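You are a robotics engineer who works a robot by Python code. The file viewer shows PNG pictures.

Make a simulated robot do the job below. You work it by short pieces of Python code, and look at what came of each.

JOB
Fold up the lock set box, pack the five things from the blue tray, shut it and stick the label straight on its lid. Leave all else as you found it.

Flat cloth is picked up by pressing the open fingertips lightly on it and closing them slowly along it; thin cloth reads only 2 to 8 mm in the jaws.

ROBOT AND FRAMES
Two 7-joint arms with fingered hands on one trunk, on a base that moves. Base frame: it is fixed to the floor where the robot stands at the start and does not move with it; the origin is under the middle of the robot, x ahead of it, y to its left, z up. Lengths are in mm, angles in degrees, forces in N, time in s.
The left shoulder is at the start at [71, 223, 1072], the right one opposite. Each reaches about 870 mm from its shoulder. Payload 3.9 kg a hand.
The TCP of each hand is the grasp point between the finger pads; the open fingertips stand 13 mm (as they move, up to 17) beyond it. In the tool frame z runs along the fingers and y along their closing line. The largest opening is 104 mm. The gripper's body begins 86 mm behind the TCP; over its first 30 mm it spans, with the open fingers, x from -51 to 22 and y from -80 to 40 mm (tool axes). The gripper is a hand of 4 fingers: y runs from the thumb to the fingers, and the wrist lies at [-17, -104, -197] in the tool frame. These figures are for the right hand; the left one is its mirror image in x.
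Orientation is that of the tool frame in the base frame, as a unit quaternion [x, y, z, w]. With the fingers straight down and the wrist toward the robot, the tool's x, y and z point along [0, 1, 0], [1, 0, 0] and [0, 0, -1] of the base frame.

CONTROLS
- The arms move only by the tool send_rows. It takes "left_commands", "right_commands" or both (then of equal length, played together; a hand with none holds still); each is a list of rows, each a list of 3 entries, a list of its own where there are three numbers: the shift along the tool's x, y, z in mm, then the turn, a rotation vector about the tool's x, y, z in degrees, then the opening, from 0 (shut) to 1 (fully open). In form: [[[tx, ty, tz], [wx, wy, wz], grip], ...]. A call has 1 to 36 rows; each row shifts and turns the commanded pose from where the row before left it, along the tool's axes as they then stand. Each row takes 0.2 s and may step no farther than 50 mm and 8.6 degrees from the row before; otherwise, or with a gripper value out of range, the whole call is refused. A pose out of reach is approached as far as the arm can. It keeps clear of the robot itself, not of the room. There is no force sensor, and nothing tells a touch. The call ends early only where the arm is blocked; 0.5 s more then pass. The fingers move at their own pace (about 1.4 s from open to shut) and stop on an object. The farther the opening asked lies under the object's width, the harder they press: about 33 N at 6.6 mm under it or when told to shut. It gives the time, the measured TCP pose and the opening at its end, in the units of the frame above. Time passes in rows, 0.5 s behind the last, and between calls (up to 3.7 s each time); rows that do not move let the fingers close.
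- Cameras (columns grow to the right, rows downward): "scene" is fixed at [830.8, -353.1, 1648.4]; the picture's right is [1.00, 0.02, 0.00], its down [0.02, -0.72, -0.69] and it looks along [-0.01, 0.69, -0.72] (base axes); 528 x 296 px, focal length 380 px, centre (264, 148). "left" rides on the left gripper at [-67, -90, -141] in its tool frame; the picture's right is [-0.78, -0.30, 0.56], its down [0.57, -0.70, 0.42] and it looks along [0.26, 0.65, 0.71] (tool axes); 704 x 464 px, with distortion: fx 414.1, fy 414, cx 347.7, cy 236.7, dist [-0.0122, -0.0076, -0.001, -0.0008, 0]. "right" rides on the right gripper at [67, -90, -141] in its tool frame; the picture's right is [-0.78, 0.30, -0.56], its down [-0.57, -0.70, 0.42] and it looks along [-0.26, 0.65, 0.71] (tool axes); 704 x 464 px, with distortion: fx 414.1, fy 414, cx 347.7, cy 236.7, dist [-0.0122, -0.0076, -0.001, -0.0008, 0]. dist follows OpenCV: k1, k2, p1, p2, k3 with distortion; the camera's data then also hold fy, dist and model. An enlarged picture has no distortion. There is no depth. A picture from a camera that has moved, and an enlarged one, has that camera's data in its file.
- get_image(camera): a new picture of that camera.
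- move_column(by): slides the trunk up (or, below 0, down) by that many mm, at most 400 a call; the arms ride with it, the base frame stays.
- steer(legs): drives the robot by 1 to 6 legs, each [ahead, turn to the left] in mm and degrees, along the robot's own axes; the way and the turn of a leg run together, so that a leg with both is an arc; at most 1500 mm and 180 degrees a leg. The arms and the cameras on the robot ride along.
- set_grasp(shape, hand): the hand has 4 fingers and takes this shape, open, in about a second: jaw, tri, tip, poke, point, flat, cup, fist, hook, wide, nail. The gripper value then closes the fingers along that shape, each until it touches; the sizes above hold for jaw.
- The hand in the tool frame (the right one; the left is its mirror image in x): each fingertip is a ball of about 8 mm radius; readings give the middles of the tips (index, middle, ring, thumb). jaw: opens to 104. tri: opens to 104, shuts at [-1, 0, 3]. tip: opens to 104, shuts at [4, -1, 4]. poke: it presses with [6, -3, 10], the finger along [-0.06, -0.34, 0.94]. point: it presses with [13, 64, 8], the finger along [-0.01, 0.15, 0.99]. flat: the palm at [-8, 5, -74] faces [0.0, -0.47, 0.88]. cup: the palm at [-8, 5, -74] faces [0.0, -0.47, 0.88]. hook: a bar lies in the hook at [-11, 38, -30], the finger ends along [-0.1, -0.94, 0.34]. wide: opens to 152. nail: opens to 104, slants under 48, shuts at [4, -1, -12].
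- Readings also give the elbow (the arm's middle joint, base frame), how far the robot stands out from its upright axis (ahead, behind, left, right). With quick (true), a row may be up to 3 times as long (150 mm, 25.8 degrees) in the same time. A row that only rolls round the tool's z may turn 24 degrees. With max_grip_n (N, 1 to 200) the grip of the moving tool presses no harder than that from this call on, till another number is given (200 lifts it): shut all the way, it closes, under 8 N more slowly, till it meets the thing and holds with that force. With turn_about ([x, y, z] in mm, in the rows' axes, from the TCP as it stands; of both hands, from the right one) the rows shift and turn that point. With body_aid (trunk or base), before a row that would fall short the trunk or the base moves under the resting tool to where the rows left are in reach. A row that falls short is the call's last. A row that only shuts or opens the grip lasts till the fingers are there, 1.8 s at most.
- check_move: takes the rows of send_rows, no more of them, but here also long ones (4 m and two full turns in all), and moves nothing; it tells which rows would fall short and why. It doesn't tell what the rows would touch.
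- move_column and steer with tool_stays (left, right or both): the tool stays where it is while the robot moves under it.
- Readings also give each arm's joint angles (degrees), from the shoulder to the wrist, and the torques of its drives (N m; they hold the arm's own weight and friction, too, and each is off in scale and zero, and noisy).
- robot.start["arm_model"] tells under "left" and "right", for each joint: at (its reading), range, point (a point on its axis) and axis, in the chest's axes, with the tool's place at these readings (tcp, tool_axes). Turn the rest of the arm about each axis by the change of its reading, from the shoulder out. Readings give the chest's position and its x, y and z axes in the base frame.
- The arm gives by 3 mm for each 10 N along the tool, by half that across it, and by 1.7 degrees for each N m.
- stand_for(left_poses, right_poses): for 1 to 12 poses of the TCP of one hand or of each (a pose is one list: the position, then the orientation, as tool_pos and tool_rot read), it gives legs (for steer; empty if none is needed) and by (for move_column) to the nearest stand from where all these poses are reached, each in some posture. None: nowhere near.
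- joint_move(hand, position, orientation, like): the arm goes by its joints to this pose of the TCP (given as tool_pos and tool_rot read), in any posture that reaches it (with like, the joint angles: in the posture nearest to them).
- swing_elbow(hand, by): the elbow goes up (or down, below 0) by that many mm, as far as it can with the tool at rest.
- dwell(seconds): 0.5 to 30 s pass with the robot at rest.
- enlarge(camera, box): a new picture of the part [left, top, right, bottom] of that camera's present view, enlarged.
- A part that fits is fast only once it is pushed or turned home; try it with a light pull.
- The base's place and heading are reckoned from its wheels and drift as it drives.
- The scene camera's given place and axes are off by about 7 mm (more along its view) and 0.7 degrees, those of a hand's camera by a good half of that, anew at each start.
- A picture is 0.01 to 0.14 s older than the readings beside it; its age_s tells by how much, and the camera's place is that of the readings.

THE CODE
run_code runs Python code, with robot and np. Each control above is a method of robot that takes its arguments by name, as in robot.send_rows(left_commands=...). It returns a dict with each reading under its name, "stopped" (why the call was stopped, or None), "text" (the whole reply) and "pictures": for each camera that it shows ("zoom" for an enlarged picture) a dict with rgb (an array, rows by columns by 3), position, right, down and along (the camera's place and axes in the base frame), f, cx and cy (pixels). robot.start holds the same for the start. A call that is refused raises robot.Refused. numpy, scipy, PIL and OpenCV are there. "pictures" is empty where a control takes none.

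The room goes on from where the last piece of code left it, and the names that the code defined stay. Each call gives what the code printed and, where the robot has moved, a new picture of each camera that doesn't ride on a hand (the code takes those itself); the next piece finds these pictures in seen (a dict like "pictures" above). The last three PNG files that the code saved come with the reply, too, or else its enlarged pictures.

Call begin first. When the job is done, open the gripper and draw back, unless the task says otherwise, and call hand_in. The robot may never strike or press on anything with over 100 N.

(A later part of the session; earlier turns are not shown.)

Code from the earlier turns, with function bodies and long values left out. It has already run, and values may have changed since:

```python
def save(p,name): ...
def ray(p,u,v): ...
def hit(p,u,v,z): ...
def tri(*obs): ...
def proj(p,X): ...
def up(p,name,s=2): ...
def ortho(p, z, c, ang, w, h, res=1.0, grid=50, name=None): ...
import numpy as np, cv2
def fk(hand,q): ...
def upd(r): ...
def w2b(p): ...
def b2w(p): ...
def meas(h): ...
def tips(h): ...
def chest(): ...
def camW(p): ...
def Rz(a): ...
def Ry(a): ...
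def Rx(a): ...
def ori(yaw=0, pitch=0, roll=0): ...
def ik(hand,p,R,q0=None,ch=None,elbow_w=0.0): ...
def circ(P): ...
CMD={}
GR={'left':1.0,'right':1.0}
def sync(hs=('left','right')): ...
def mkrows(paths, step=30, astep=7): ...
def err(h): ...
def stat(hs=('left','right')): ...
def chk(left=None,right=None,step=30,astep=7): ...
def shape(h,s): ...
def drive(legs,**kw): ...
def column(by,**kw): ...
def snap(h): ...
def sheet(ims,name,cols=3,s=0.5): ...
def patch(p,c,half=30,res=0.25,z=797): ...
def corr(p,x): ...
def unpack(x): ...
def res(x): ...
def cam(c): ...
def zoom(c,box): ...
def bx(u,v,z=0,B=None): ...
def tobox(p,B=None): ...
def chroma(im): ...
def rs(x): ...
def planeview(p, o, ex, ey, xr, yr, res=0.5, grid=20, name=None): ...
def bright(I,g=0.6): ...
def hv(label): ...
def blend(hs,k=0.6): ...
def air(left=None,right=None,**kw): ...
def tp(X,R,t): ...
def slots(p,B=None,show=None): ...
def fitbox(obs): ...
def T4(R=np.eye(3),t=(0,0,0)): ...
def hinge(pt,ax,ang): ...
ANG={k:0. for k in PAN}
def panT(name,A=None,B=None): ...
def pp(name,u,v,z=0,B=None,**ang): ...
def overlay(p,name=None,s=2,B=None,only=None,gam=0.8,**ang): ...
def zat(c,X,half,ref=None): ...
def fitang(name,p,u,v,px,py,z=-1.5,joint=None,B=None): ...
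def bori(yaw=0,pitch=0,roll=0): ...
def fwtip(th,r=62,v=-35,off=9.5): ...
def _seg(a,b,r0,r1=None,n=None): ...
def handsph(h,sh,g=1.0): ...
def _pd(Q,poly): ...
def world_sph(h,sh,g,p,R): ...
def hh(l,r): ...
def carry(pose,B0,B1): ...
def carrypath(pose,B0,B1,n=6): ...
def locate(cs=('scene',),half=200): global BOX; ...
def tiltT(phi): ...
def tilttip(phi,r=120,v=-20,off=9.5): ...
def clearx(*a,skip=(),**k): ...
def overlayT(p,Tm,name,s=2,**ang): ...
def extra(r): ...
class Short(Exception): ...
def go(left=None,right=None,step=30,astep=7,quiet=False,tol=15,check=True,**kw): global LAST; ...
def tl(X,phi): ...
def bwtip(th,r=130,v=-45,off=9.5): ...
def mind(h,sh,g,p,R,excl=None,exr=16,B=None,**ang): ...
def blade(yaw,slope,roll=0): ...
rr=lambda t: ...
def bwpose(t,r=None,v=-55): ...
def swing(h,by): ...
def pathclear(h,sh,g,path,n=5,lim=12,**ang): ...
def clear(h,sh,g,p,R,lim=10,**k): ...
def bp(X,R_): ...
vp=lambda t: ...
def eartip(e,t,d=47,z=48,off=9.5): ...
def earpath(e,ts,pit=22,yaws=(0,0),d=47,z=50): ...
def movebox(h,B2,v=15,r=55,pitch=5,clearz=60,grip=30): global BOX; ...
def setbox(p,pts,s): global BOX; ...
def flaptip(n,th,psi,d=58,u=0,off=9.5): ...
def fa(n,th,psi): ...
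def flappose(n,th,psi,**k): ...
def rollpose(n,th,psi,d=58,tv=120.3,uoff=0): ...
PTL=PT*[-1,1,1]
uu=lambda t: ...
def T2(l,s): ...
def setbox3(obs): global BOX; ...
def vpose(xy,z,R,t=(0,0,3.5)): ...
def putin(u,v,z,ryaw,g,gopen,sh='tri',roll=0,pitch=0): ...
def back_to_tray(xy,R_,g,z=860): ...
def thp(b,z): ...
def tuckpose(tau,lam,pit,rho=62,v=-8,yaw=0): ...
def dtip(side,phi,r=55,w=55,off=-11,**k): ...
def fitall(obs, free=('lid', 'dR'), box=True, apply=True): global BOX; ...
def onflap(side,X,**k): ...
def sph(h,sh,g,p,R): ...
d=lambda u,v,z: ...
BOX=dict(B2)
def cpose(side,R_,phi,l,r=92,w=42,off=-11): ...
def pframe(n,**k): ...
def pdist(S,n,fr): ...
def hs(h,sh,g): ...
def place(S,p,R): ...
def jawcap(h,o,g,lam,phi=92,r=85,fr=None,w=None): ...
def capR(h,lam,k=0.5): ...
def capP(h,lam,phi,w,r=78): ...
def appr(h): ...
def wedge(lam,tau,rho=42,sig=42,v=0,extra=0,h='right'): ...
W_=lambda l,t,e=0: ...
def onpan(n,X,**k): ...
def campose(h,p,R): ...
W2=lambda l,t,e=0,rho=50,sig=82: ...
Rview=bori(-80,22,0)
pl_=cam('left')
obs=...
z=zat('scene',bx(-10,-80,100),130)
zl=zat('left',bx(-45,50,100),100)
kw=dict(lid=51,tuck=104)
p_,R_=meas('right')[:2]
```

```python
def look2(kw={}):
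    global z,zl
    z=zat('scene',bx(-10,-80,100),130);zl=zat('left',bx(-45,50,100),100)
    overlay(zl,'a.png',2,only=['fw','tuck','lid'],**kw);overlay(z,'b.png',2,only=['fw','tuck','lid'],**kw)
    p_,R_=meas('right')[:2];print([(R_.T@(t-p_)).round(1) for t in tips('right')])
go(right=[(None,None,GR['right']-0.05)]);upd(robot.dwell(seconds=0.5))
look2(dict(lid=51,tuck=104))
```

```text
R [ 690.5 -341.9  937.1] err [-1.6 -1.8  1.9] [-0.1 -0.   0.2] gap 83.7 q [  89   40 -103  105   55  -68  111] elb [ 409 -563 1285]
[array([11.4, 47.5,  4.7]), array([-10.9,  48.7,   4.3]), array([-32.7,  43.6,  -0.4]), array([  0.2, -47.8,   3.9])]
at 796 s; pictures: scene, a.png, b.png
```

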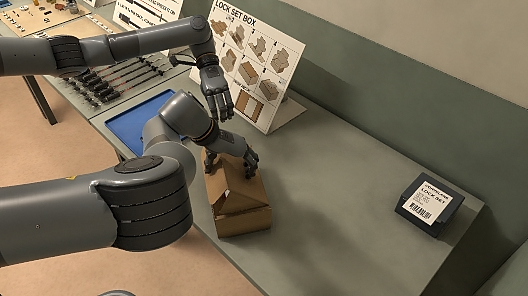

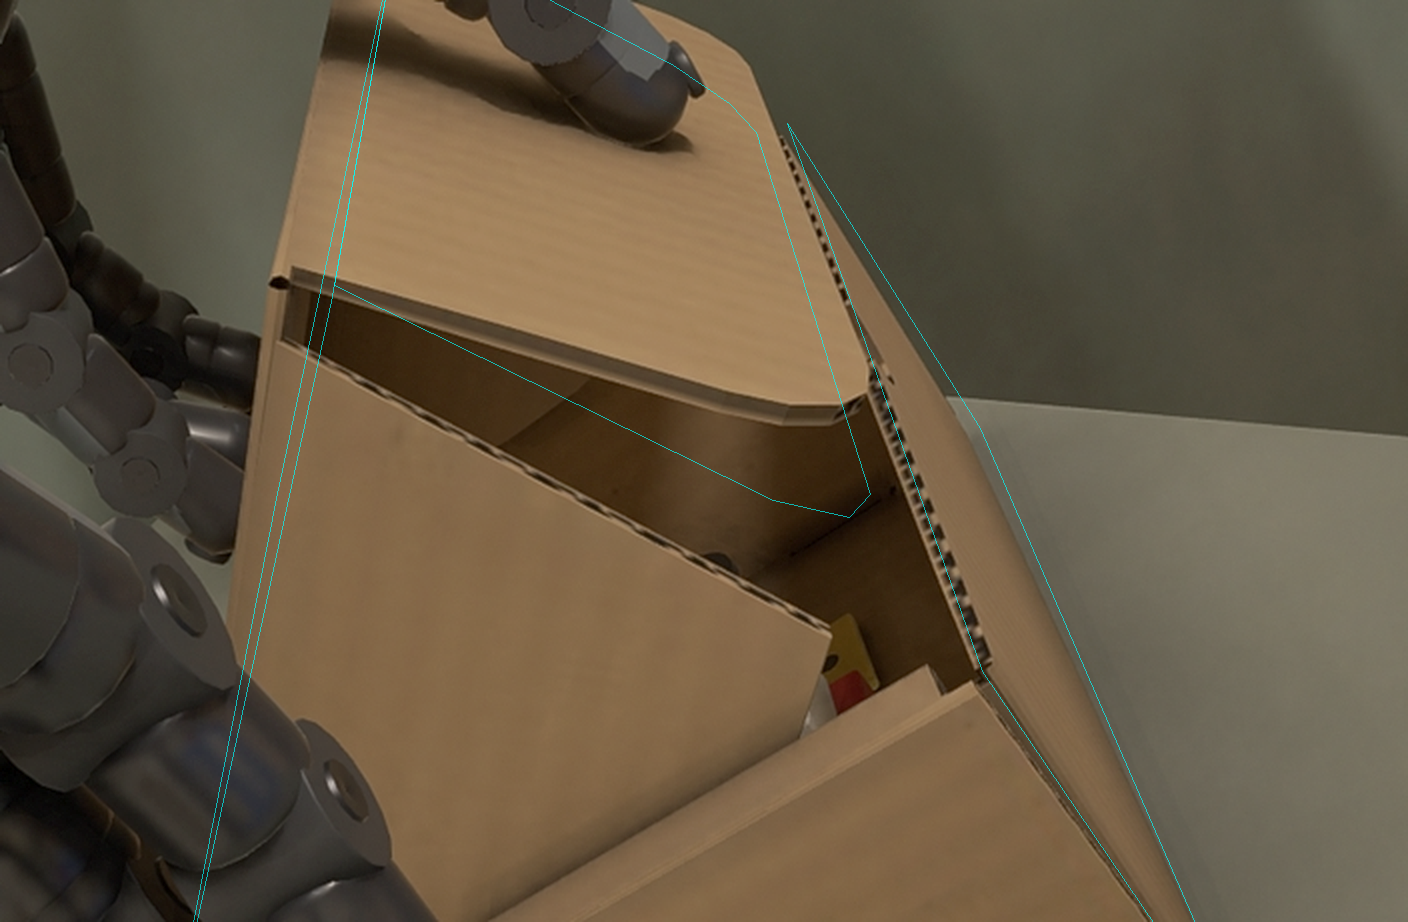

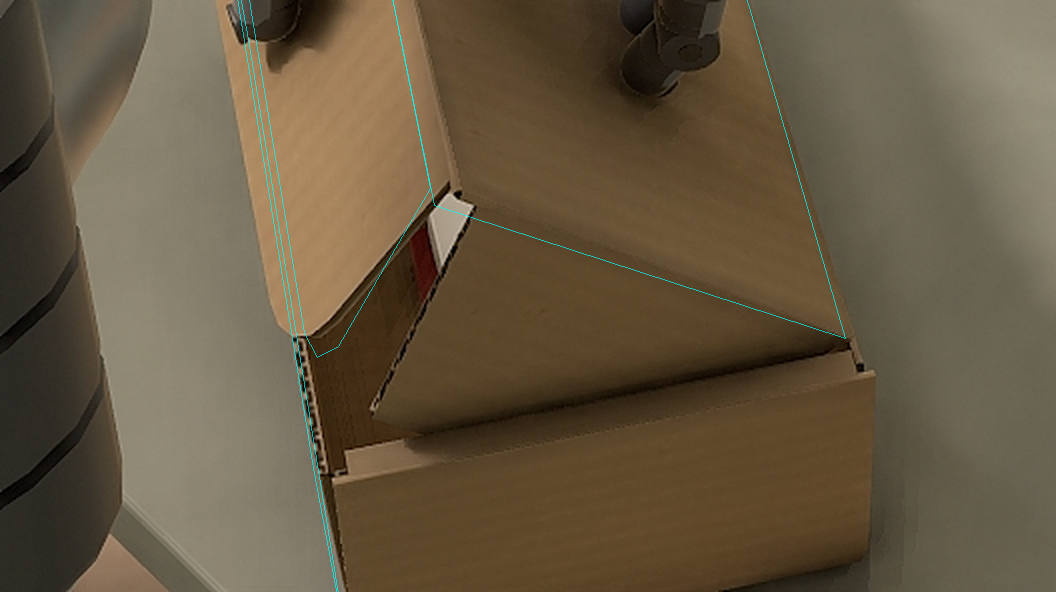

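```python
ANG.update(lid=48.5,tuck=98)
FR={l:{n:pframe(n,lid=l) for n in ('lid','dL','bw','sL','tL','tuck')} for l in (48,)}
res=[]
for sh,g,tool in (('point',0.0,PTL),('jaw',0.6,None),('jaw',0.0,None)):
    H=hs('left',sh,g);t=H['index'][-1,:3]
    for v in (40,55,70):
        for yaw in (-40,-55,-70,-85):
            for pit in (0,15,30):
                for roll in (-15,0,15,30):
                    R_=bori(yaw,pit,roll);p=tp(bx(78,v,66),R_,t);m=99;wh=''
                    for part,S in H.items():
                        S=place(S[:-2] if part=='index' else S,p,R_)
                        for n,fr in FR[48].items():
                            dd=pdist(S,n,fr)[0].min()+(6 if part=='index' else 0)
                            if dd<m: m,wh=dd,part+'-'+n
                    if m<7: continue
                    k=ik('left',p,R_)
                    if k[1]>0.5: continue
                    res.append((v,sh,g,yaw,pit,roll,round(m),wh,hh((sh,g,p,R_),('jaw',0.78,*CMD['right'])),k[0].round().tolist(),round((place(np.vstack(list(H.values())),p,R_)@[1,0,0,1]).max())))
res.sort(key=lambda r:(r[0],-r[8]))
for v in (40,55,70):
    for r_ in [r_ for r_ in res if r_[0]==v][:10]: print(r_)
```

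```text
(55, 'jaw', 0.6, -70, 15, 0, 8, 'index-lid', 49, [56.0, 19.0, -29.0, 38.0, 93.0, -70.0, -80.0], 917)
(55, 'jaw', 0.6, -70, 0, 0, 9, 'index-lid', 43, [60.0, 22.0, -45.0, 47.0, 89.0, -68.0, -64.0], 908)
(70, 'jaw', 0.6, -55, 30, -15, 7, 'thumb-sL', 72, [46.0, 18.0, -12.0, 39.0, 96.0, -68.0, -73.0], 900)
(70, 'jaw', 0.6, -55, 15, -15, 12, 'index-bw', 69, [52.0, 21.0, -27.0, 41.0, 92.0, -69.0, -60.0], 916)
(70, 'jaw', 0.6, -40, 0, -15, 9, 'thumb-sL', 67, [50.0, 29.0, -42.0, 62.0, 83.0, -62.0, -27.0], 889)
(70, 'jaw', 0.6, -55, 0, -15, 13, 'index-bw', 66, [65.0, 17.0, -39.0, 27.0, 90.0, -73.0, -57.0], 930)
(70, 'jaw', 0.6, -55, 15, 0, 8, 'index-lid', 60, [42.0, 28.0, -31.0, 66.0, 85.0, -57.0, -56.0], 876)
(70, 'jaw', 0.6, -70, 15, 0, 8, 'index-lid', 60, [58.0, 19.0, -27.0, 33.0, 92.0, -72.0, -83.0], 925)
(70, 'jaw', 0.6, -40, 15, 0, 7, 'thumb-sL', 58, [31.0, 27.0, -29.0, 81.0, 63.0, -49.0, -32.0], 859)
(70, 'jaw', 0.6, -55, 0, 0, 11, 'index-lid', 55, [50.0, 29.0, -42.0, 65.0, 77.0, -61.0, -42.0], 879)
(70, 'jaw', 0.6, -70, 0, 0, 9, 'index-lid', 54, [60.0, 23.0, -44.0, 44.0, 89.0, -69.0, -67.0], 916)
(70, 'jaw', 0.6, -40, 0, 0, 9, 'thumb-sL', 44, [41.0, 28.0, -37.0, 77.0, 58.0, -60.0, -20.0], 862)
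at 796 s; pictures: none, as the robot has not moved
```

```python
Rbs=bori(-66,8,0);tI=hs('left','jaw',0.6)['index'][-1,:3]
bsP=lambda u,v,z:(tp(bx(u,v,z),Rbs,tI),Rbs,0.6)
pL=[bsP(40,175,125),bsP(82,130,105),bsP(87,62,98),bsP(86,58,66),bsP(78,58,66)]
print(pathclear('left','jaw',0.6,pL,lim=20));print(chk(left=pL))
print([round((sph('left','jaw',0.6,w[0],w[1])@[1,0,0,1]).max()) for w in pL])
```

```text
['ok', 'ok', 'index-bw:16 index-lid:16 index-dL:18', 'index-bw:10 index-lid:11 thumb-sL:16', 'index-bw:2 index-lid:3 thumb-sL:14']
every row is in reach
left fingertips at the last pose, as now bent (base frame): [[788.0, 361.0, 869.0], [804.0, 373.0, 869.0], [819.0, 386.0, 872.0], [766.0, 403.0, 863.0]]
[932, 944, 913, 910, 903]
at 796 s; pictures: scene
```

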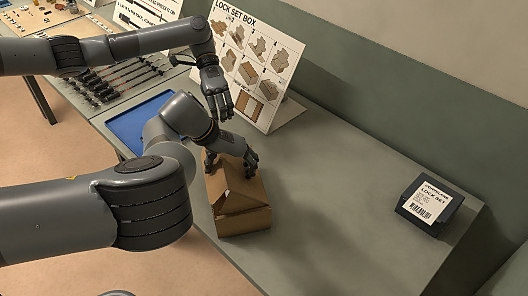

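```python
air(left=pL[:4])
go(left=[bsP(76,58,66)],step=5)
print([tobox(t).round(1) for t in tips('left')])
pl_=cam('left');overlay(pl_,'c.png',1.5)
z=zat('scene',bx(10,0,100),220);overlay(z,'b.png',2)
```

```text
L [ 822.8 -302.3  868.6] err [-1.4  0.1 -0.8] [ 0.2 -0.1 -0.2] gap 60.2 q [ 55  22 -35  47  87 -67 -67] elb [ 552  -11 1121]
L [ 816.8 -296.5  870.5] err [1.1 0.6 1.1] [0.  0.1 0.3] gap 60.2 q [ 52  25 -36  54  88 -66 -64] elb [ 552    6 1112]
[array([77. , 59.7, 67.8]), array([95.8, 67.8, 67. ]), array([115.6,  77.6,  70.3]), array([ 53.9, 135. ,  56.7])]
at 800 s; pictures: scene, c.png, b.png
```

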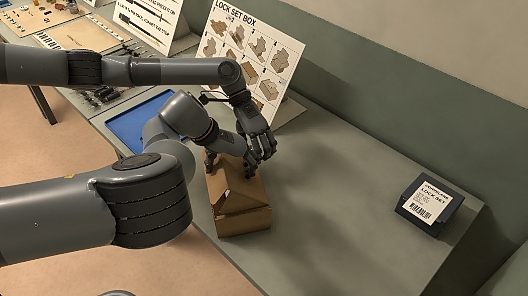

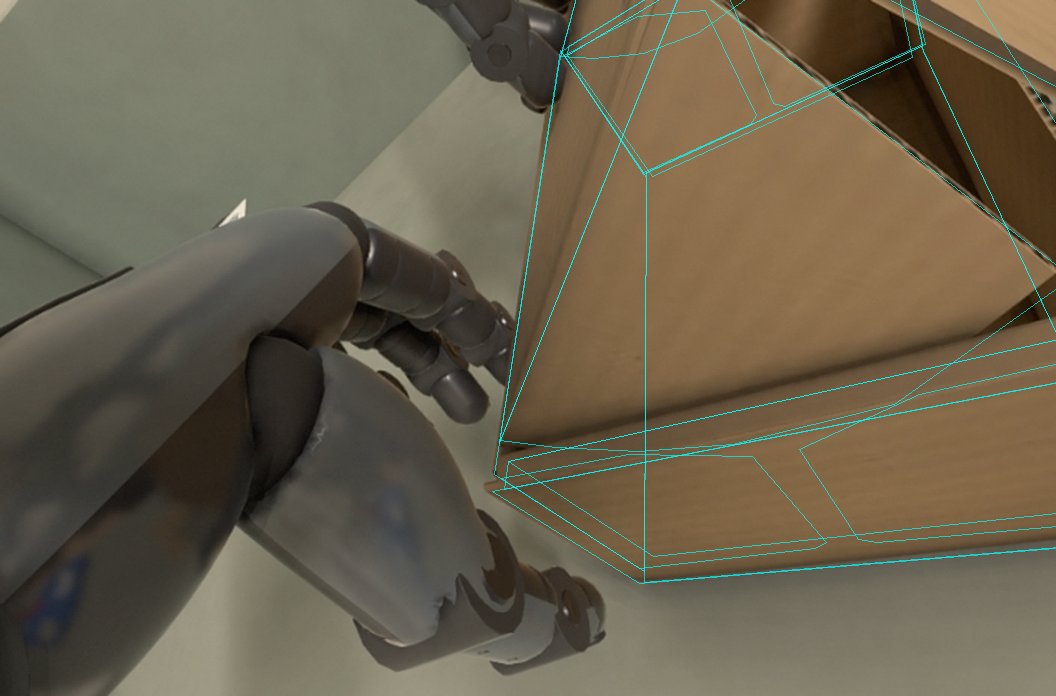

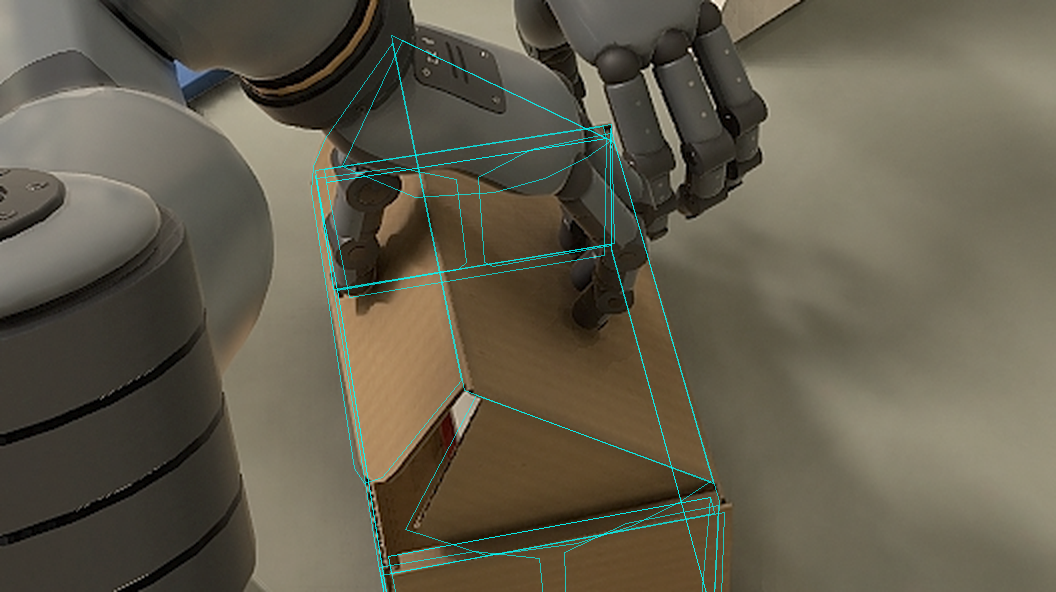

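```python
TH_=np.array([0,-47.8,3.9])
def thX(l,t,rho=47.7): return pp('tuck',278+rho,-5,-10.4,lid=l,tuck=t)
th0=CMD['right'][0]+CMD['right'][1]@TH_;Rt0=CMD['right'][1]
offT=th0-thX(47.5,98);print((tobox(th0)-tobox(thX(47.5,98))).round(1))
def thP(l,t,dp):
    Bz=Rz(BOX['yaw']);R_=Bz@Ry(-dp)@Bz.T@Rt0
    return (tp(thX(l,t)+offT,R_,TH_),R_)
go(right=[thP(48.5,102,3),thP(50,106,6)],step=3,astep=2)
look2(dict(lid=50,tuck=106))
print([tobox(t).round(1) for t in tips('left')][0])
```

```text
[ 0.1  2.1 -3.4]
R [ 691.7 -342.7  932.3] err [-3.  -1.1  2. ] [-0.1  0.4  0.1] gap 74.6 q [  90   39 -106  107   48  -70  117] elb [ 413 -557 1280]
[array([11.4, 44.3,  5.7]), array([-11. ,  44.5,   4.3]), array([-33.1,  40.7,   0.2]), array([ -0.1, -44.5,   2.7])]
[76.8 59.4 68.1]
at 802 s; pictures: scene, a.png, b.png
```

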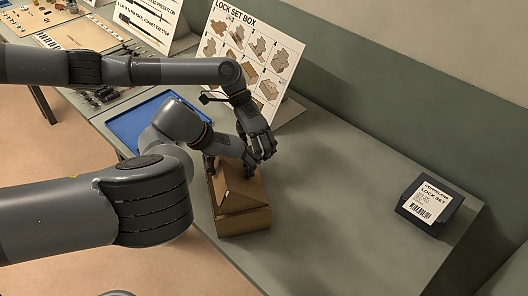

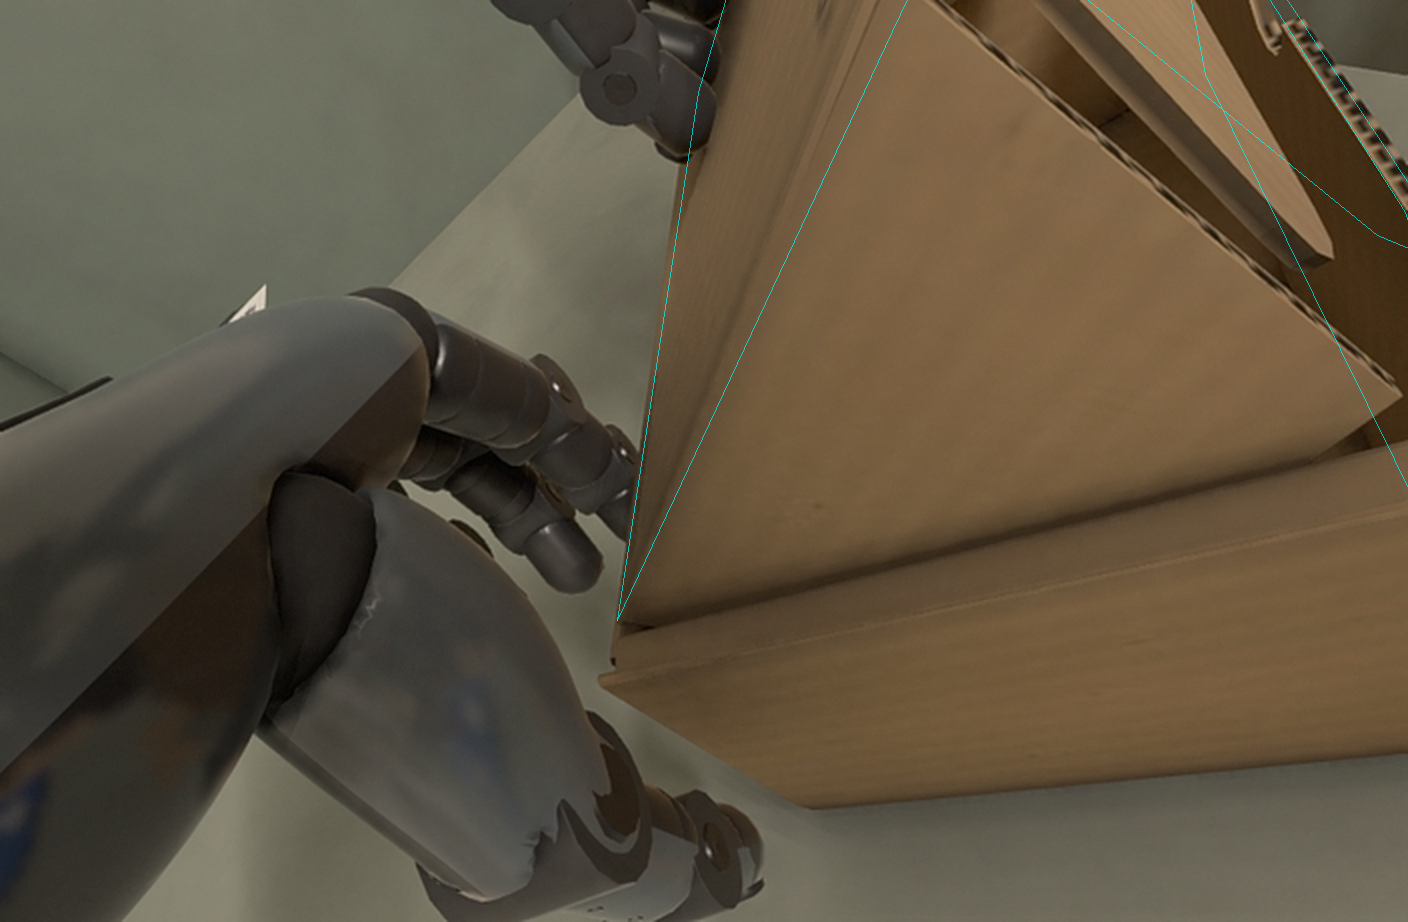

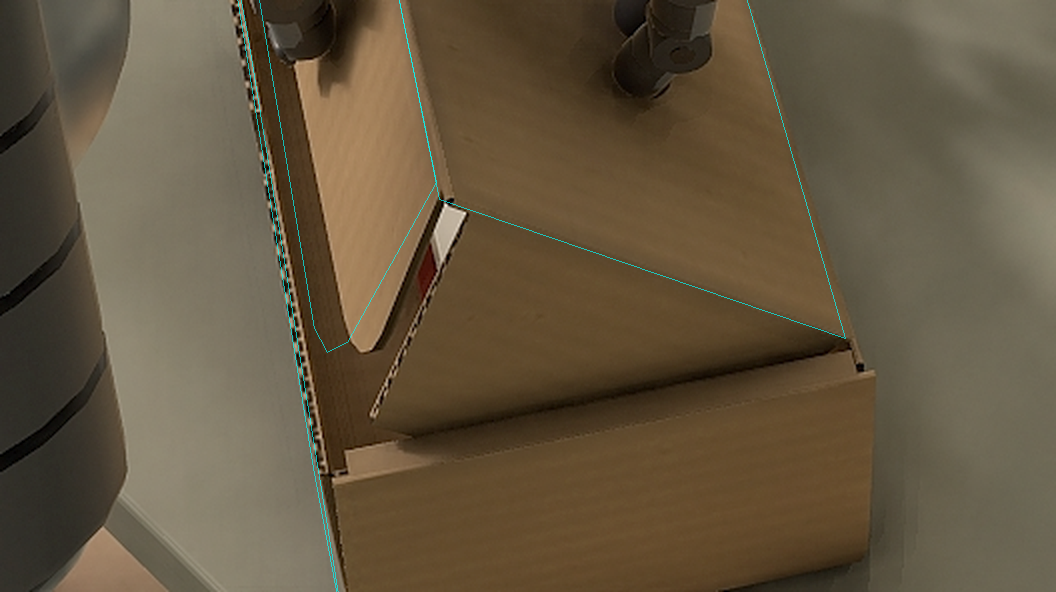

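```python
def rotH(P,dl):
    Bz=Rz(BOX['yaw']);M=Bz@Ry(-dl)@Bz.T;o=pp('lid',150,0,-1.5)
    return (o+M@(P[0]-o),M@P[1])
P1=CMD['right'];P1=(P1[0]+d(-1.5,0,0),P1[1])
go(right=[rotH(P1,x) for x in (4,8,12.5)],step=4,astep=2)
look2(dict(lid=62,tuck=110))
print([tobox(t).round(1) for t in tips('right')])
```

```text
R [ 685.5 -338.9  914.3] err [-1.6 -1.9  2. ] [-0.1  0.1 -0.1] gap 72.0 q [  87   35 -111  109   32  -78  129] elb [ 419 -546 1261]
[array([10.8, 43.3,  3.3]), array([-11.1,  43.5,   3.8]), array([-33.3,  38.3,   0.4]), array([ -0.1, -44.5,   2.7])]
[array([ 23.2,   4.9, 114.8]), array([ 23.3, -17. , 114.4]), array([ 17.4, -39.2, 116.7]), array([-63. ,  -5.5,  97.9])]
at 804 s; pictures: scene, a.png, b.png
```

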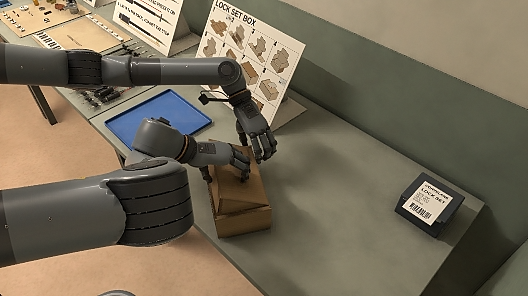

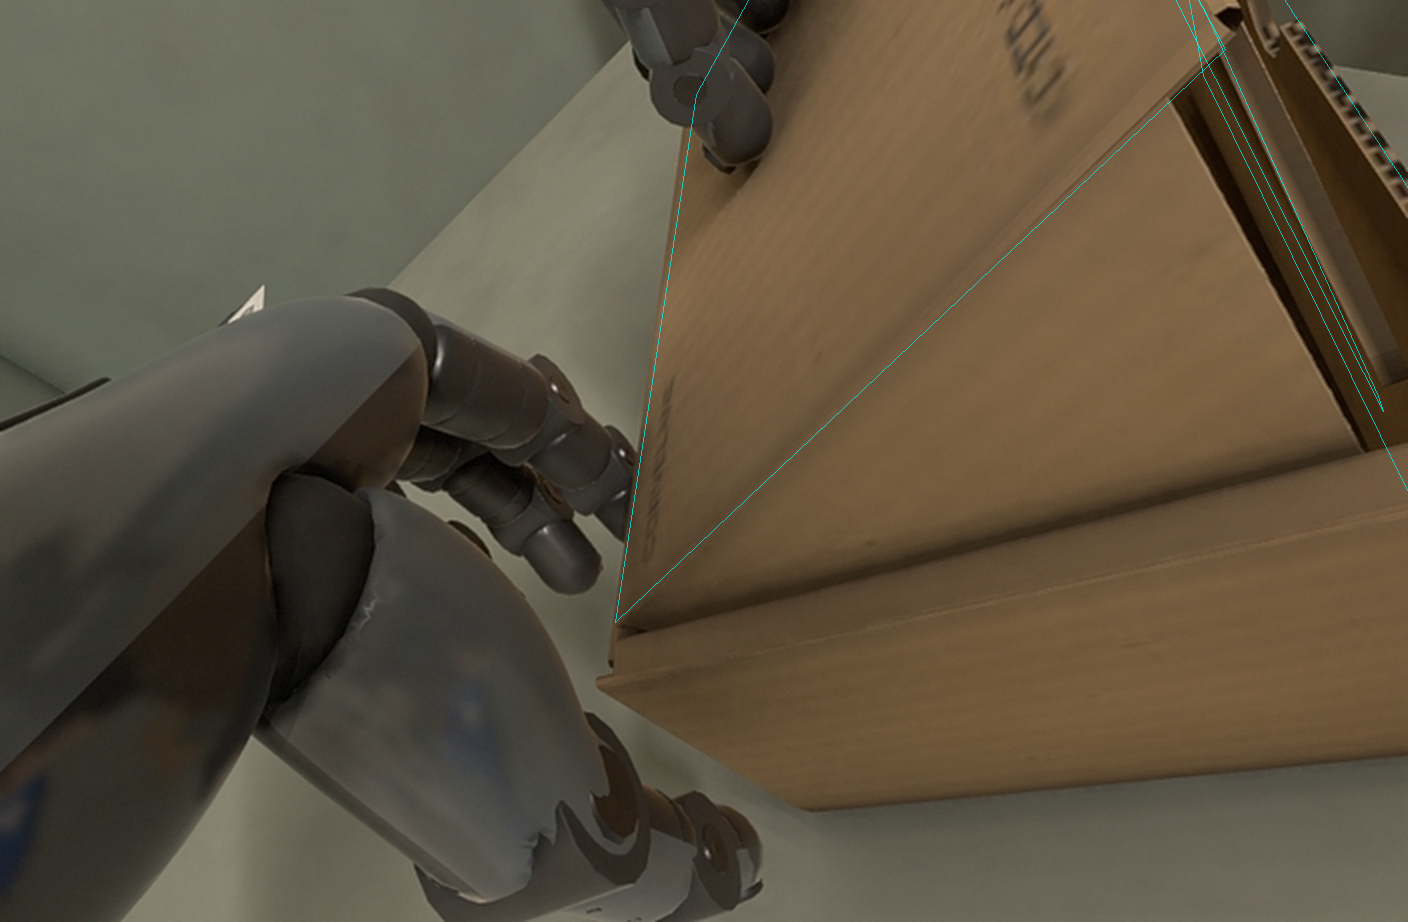

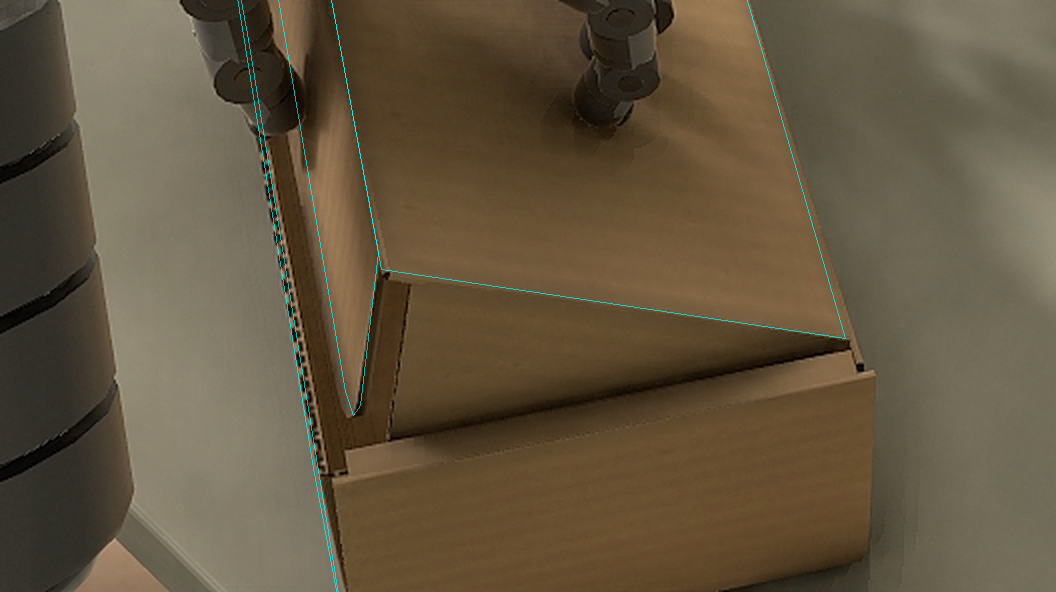

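```python
Pc=CMD['right'];fy=lambda g:8+52*g
F0=Pc[0]+Pc[1]@np.array([0,43.5,4]);Rk_=Pc[1]
def fP(dl,g,dp=0):
    Bz=Rz(BOX['yaw']);R_=Bz@Ry(-dp)@Bz.T@Rk_
    X=rotH((F0,Rk_),dl)[0];return (tp(X,R_,[0,fy(g),4]),R_,g)
sq=[fP(0.5,0.75),fP(1,0.81,-1),fP(1.5,0.87,-2),fP(2,0.93,-3),fP(3,0.99,-4)]
print([tobox(w[0]+w[1]@[0,-fy(w[2]),2]).round() for w in sq+[fP(14,0.99,-4),fP(28,0.99,-4)]])
go(right=sq,step=6,astep=3)
go(right=[fP(8,0.99,-4),fP(14,0.99,-4)],step=3)
look2(dict(lid=76,tuck=97))
print([tobox(t).round(1) for t in tips('right')])
```

```text
[array([-69.,  -3.,  95.]), array([-76.,  -3.,  95.]), array([-82.,  -3.,  95.]), array([-89.,  -3.,  96.]), array([-96.,  -3.,  96.]), array([-100.,   -3.,   87.]), array([-103.,   -3.,   75.])]
R [ 672.2 -328.1  910.6] err [ 0.  -0.4 -0.3] [0.  0.4 0.1] gap 94.4 q [  87   35 -110  110   35  -77  128] elb [ 418 -548 1262]
R [ 670.7 -327.2  906.5] err [ 2.2 -1.8  4.5] [-0.4 -0.5 -0.1] gap 96.5 q [  86   34 -111  110   34  -78  129] elb [ 417 -550 1259]
[array([11.5, 60.7,  2.3]), array([-10.7,  61.2,   2.8]), array([-34.9,  58.5,  -0.6]), array([  0.1, -60. ,   0.5])]
[array([ 21.7,   7.6, 107.9]), array([ 22.2, -14.6, 107.5]), array([ 18.8, -38.8, 110.5]), array([-98.1,  -3. ,  92.6])]
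at 809 s; pictures: scene, a.png, b.png
```

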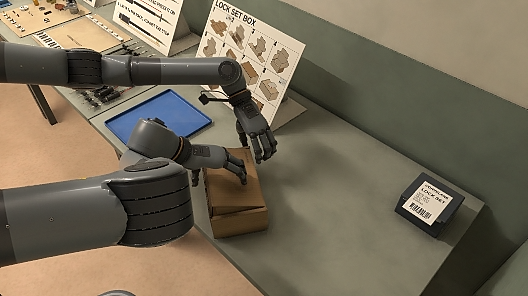

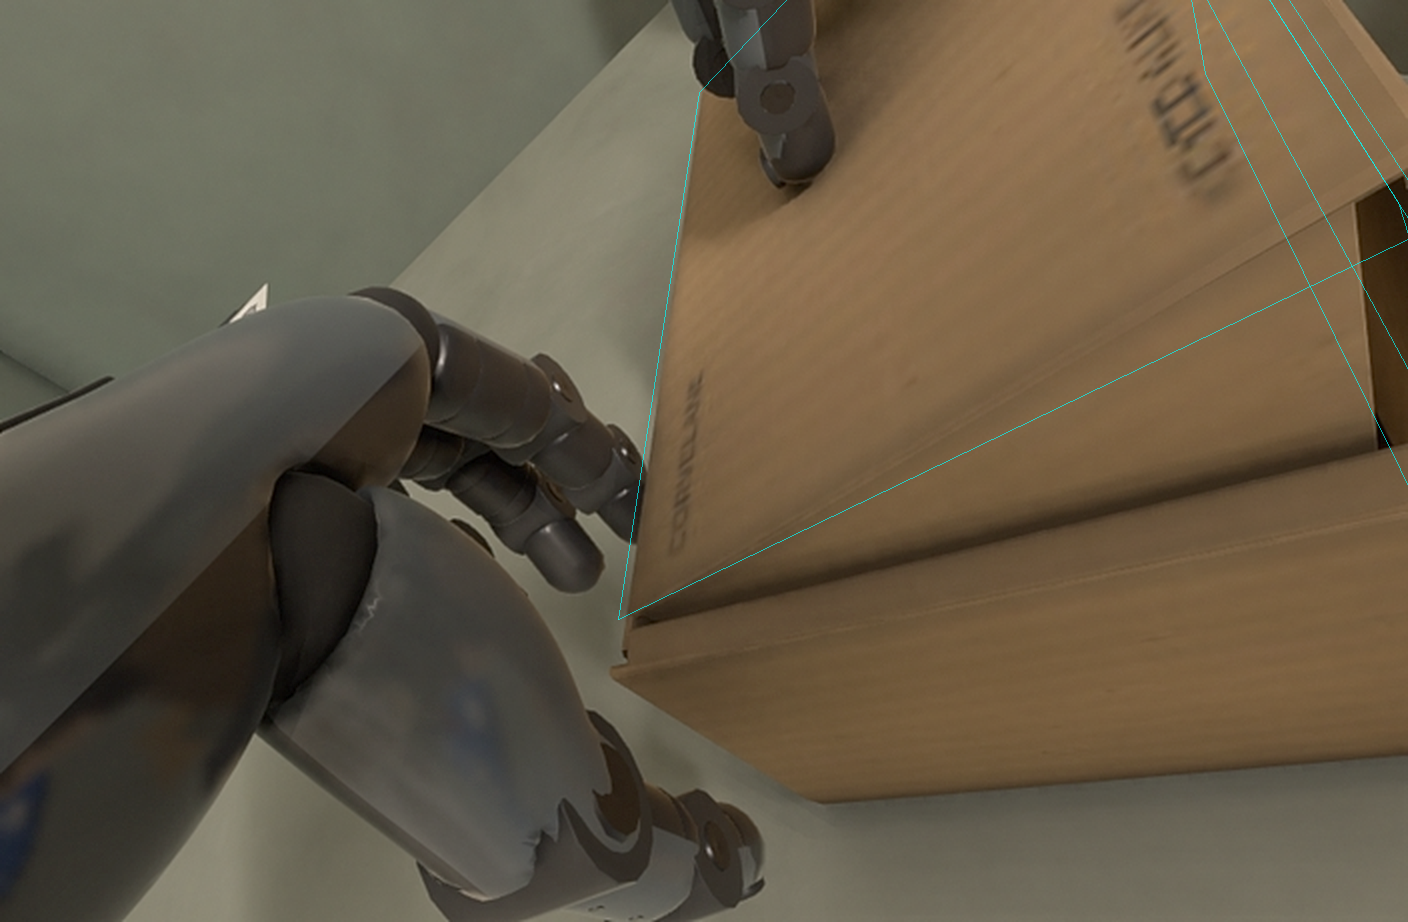

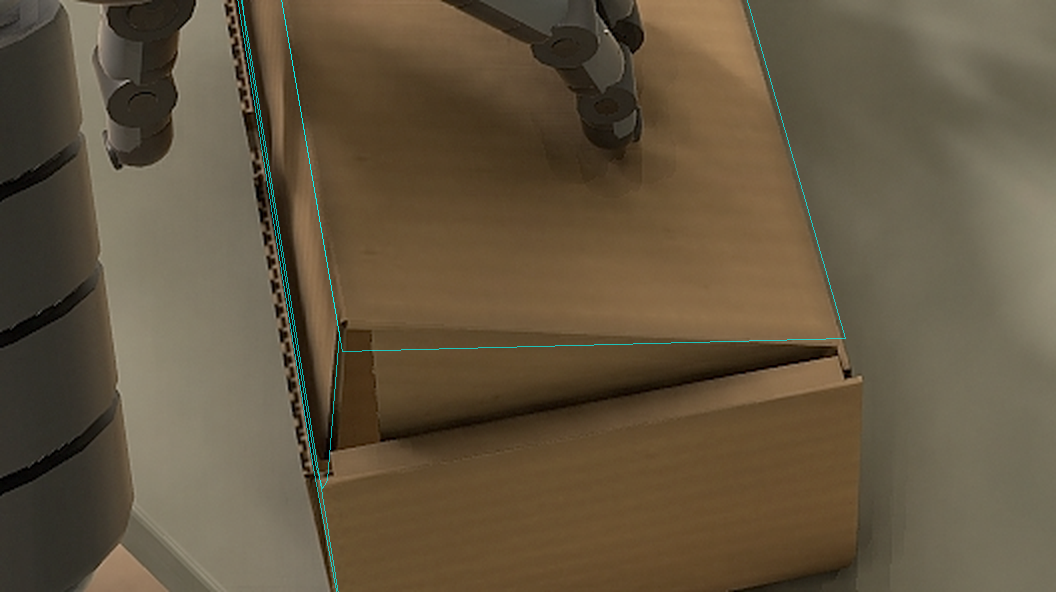

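```python
go(right=[(CMD['right'][0]+d(2,0,12),None)],step=4)
air(left=[bsP(86,58,68),bsP(87,62,98),bsP(75,135,110),(bx(-10,195,125),Rview,0.3)])
z=zat('scene',bx(0,-30,80),190);zl=zat('left',bx(-10,50,80),150)
overlay(zl,'a.png',2,lid=70,tuck=99);overlay(z,'b.png',2,lid=70,tuck=99)
print([tobox(t).round(1) for t in tips('right')])
```

```text
R [ 669.4 -328.   915.6] err [-0.8 -1.5  1.6] [-0.1  0.1 -0.1] gap 94.8 q [  87   36 -110  111   35  -78  128] elb [ 415 -551 1262]
L [ 800.9 -171.2  932.5] err [1.9 1.9 2.6] [-0.1 -0.2  0.1] gap 32.7 q [ 46  38 -23  58 107 -88 -83] elb [ 549   87 1119]
[array([ 14.7,   6.5, 113.2]), array([ 19.7, -16. , 114. ]), array([ 18.6, -40. , 118.7]), array([-98.6,  -4.4, 102.2])]
at 817 s; pictures: scene, a.png, b.png
```

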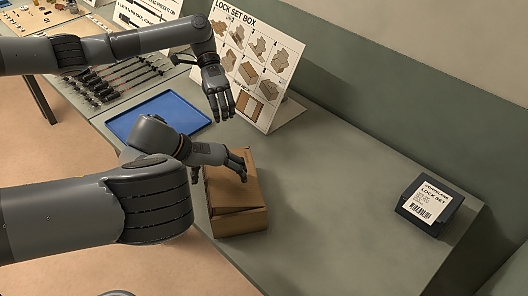

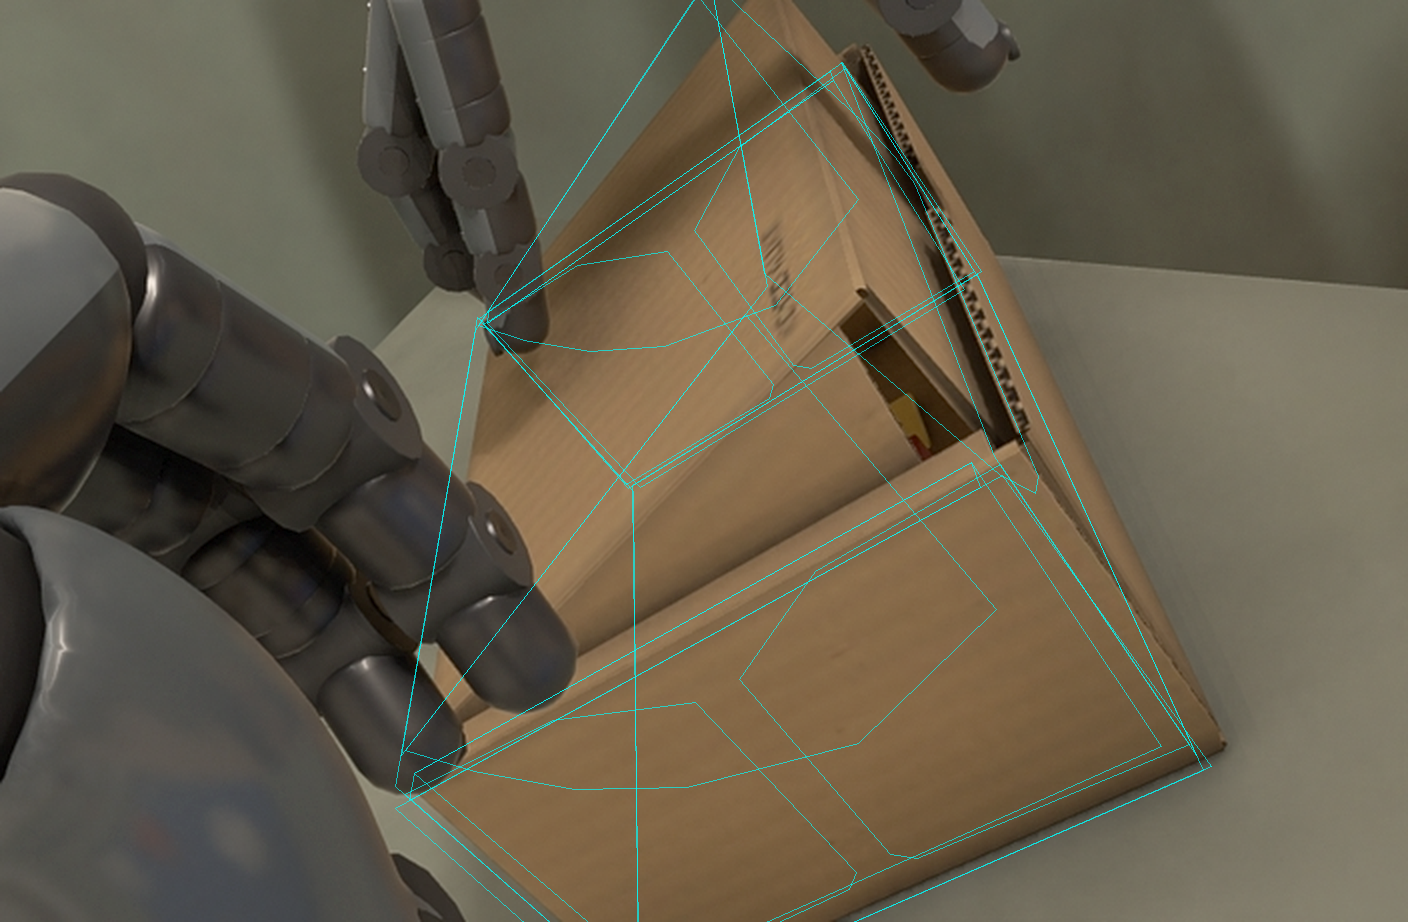

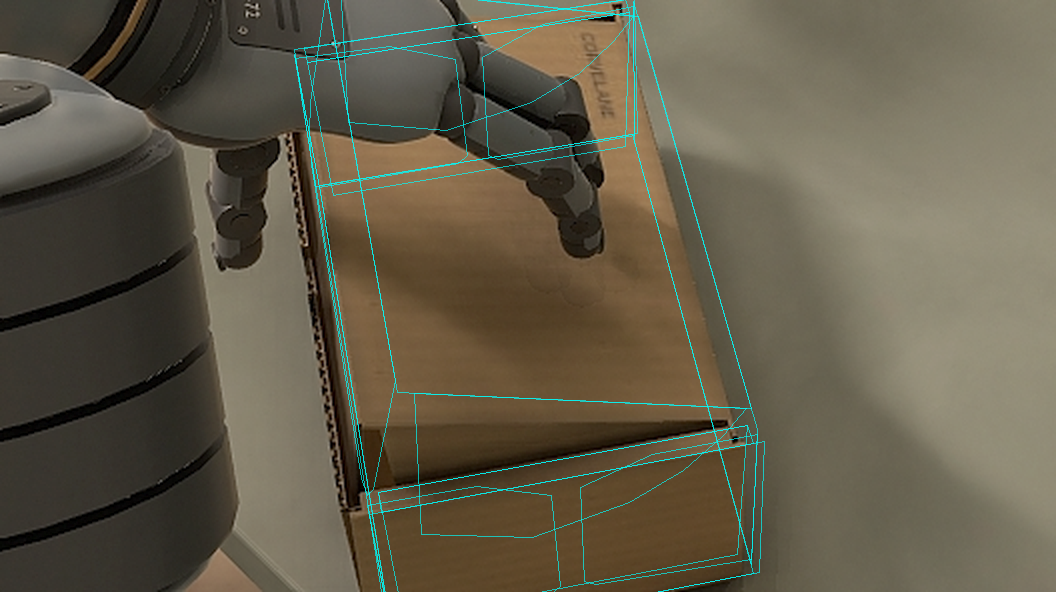

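```python
obs=[(zl,2,'lid',(278,97,-1.5),(861,293)),(zl,2,None,(-64,100.5,83.5),(982,430)),(zl,2,'fw',(-150,106,-1.5),(1026,436)),(zl,2,'fw',(-150,-106,-1.5),(864,46)),(zl,2,None,(-68,111.5,-3),(1224,748)),
(z,2,'lid',(278,-97,-1.5),(360,426)),(z,2,'lid',(150,-97,-1.5),(730,420)),(z,2,None,(68,-111.5,83),(746,446)),(z,2,'fw',(-150,-106,-1.5),(343,505)),(z,2,'lid',(150,97,-1.5),(620,17))]
ANG.update(lid=75,tuck=96)
fitall(obs,('lid','fw','bw'))
Rp_=bori(0,12,0);TP0=np.array([-11,8,4.])
def pressP(u,v,zc): return (tp(bx(u,v,zc),Rp_,TP0),Rp_)
air(right=[(CMD['right'][0]+d(0,0,30),None),(*pressP(-40,0,140),0.0)],max_grip_n=10)
upd(robot.dwell(seconds=1))
print([tobox(t).round(1) for t in tips('right')])
go(right=[pressP(-40,0,118),pressP(-41,0,104),pressP(-42,0,93)],step=5)
print([tobox(t).round(1) for t in tips('right')])
z=zat('scene',bx(0,-30,80),190);zl=zat('left',bx(-10,50,80),150)
overlay(zl,'a.png',2,lid=88,tuck=88,only=['lid','fw']);overlay(z,'b.png',2,lid=88,tuck=88,only=['lid','fw'])
```

```text
{'c': array([ 700.2, -344.1]), 'yaw': np.float64(-32.0)} {'lid': np.float64(72.8), 'fw': np.float64(87.4), 'bw': np.float64(92.0)} [ 0.2  0.2 -1.1 -1.  -0.8 -1.7 -0.  -0.8  4.8  6.6  1.2 -0.5 -0.9  0.1  2.9  2.4  1.3  3.2  0.3  4. ]
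R [ 663.8 -309.7  949.6] err [-1.  -0.7  2.5] [-0.1 -0.1 -0. ] gap 77.9 q [  91   34 -109  115   36  -84  131] elb [ 422 -539 1279]
[array([-14.5,  19.7, 148.6]), array([-18.5,  -0.4, 146.2]), array([-22.2, -21.8, 150.5]), array([-79. ,  10.2, 134.2])]
R [ 662.5 -309.   899.9] err [-0.5 -1.  -0.2] [-0.   0.1  0.1] gap 2.8 q [  86   30 -113  109   31  -82  134] elb [ 429 -530 1251]
[array([-45. ,  16.8,  93. ]), array([-46.6,  -1.6,  92.7]), array([-50. , -19.2,  95.6]), array([-58.5,  11.2,  91.6])]
at 825 s; pictures: scene, a.png, b.png
```

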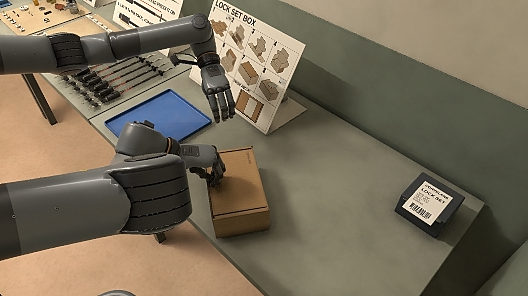

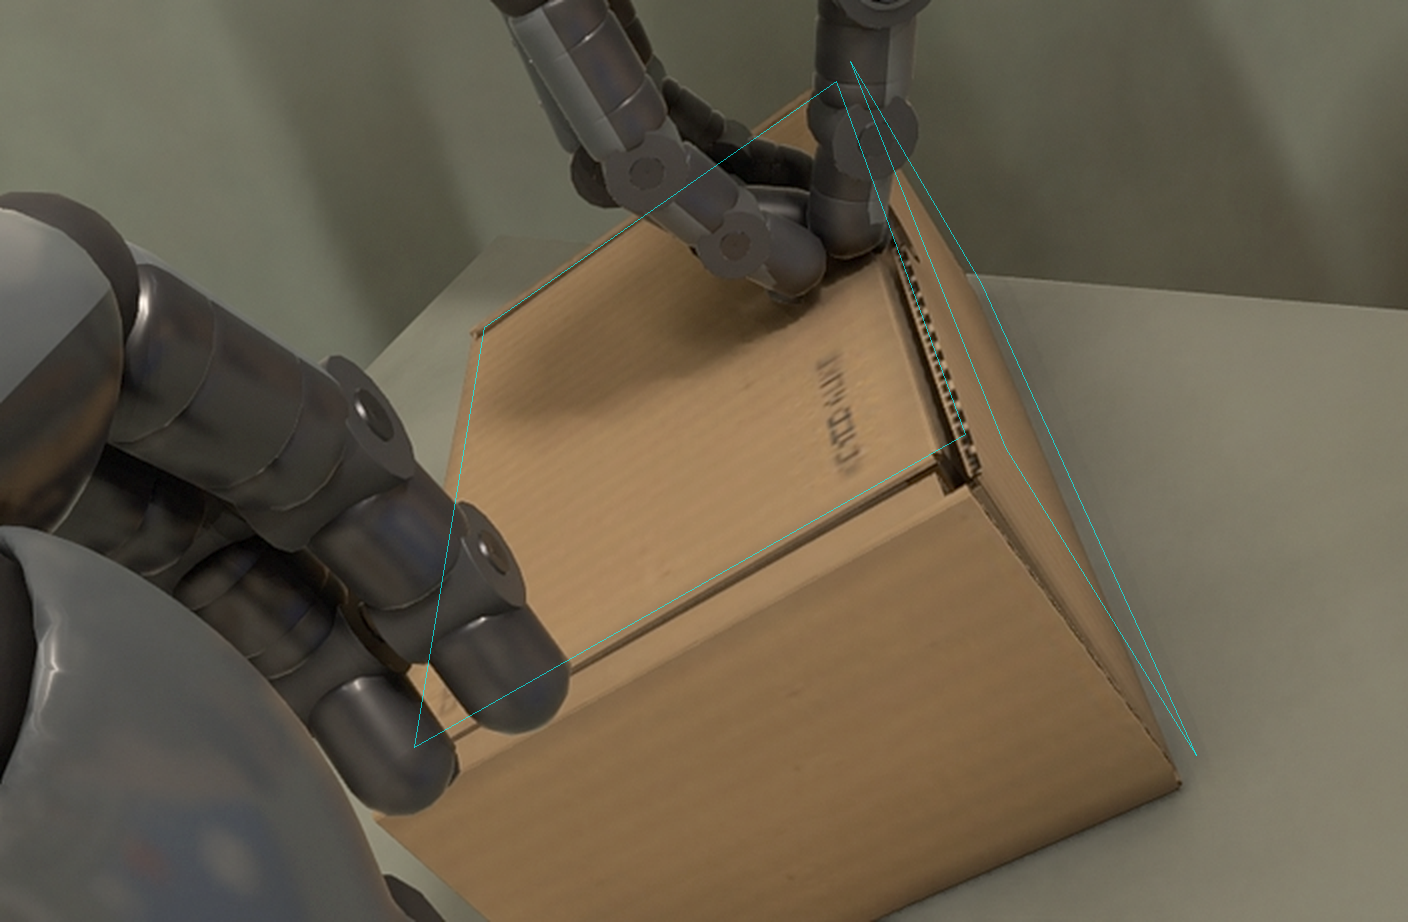

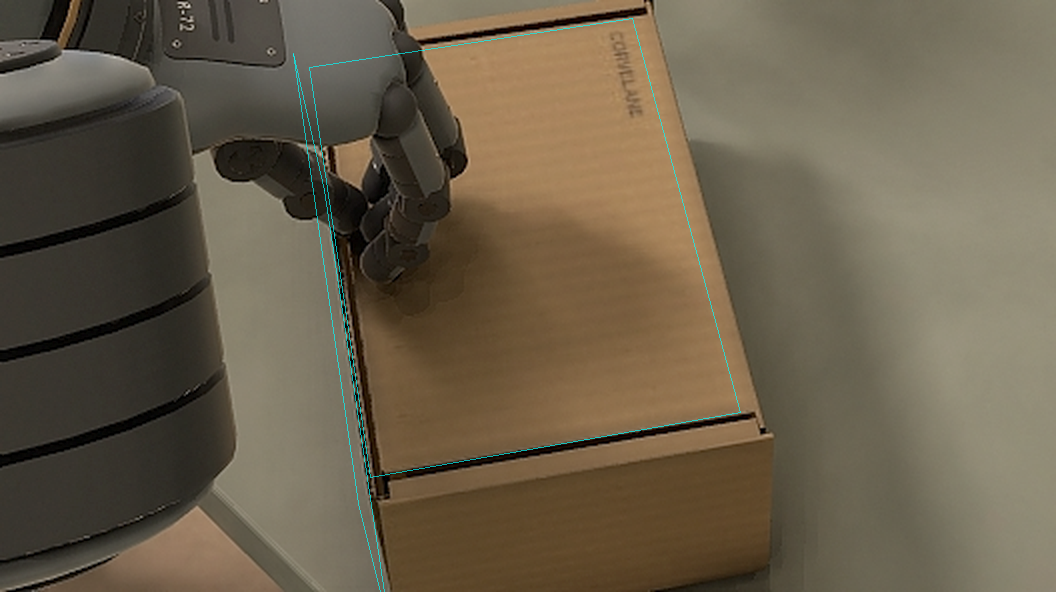

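```python
BOX=dict(c=BOX['c']+d(7,0,0)[:2],yaw=BOX['yaw']);ANG.update(lid=90,tuck=87,bw=90)
air(right=[(CMD['right'][0]+[0,0,16],None)],quiet=True)
zl=zat('left',bx(-30,60,80),90);save(zl,'c.png')
air(right=[pressP(-33,0,108)],quiet=True)
go(right=[pressP(-33,0,92)],step=5);go(right=[pressP(-33,0,85)],step=3)
print([tobox(t).round(1) for t in tips('right')])
upd(robot.dwell(seconds=1.5))
zl=zat('left',bx(-30,60,80),90);save(zl,'a.png')
go(right=[pressP(-33,0,96),pressP(-33,0,125)],step=8)
upd(robot.dwell(seconds=2))
zl=zat('left',bx(-30,60,80),90);save(zl,'b.png')
```

```text
R [ 675.  -315.4  899.9] err [-1.6  1.   0.8] [-0.1 -0.1  0.1] gap 0.4 q [  86   30 -113  108   31  -80  133] elb [ 425 -527 1252]
R [ 675.6 -316.1  895.3] err [-1.1  0.3  3.2] [ 0.1 -0.1  0.3] gap 0.3 q [  86   30 -113  107   30  -79  133] elb [ 430 -529 1247]
[array([-37.6,  17.2,  88.6]), array([-39.8,  -0.6,  87.9]), array([-38.3, -19.4,  90.8]), array([-47.7,  10.7,  88.5])]
R [ 678.2 -317.3  930.7] err [ 1.5 -0.8 -1.4] [-0.   0.1  0.1] gap 0.0 q [  89   33 -111  111   34  -81  131] elb [ 423 -538 1270]
at 834 s; pictures: scene, c.png, a.png, b.png
```

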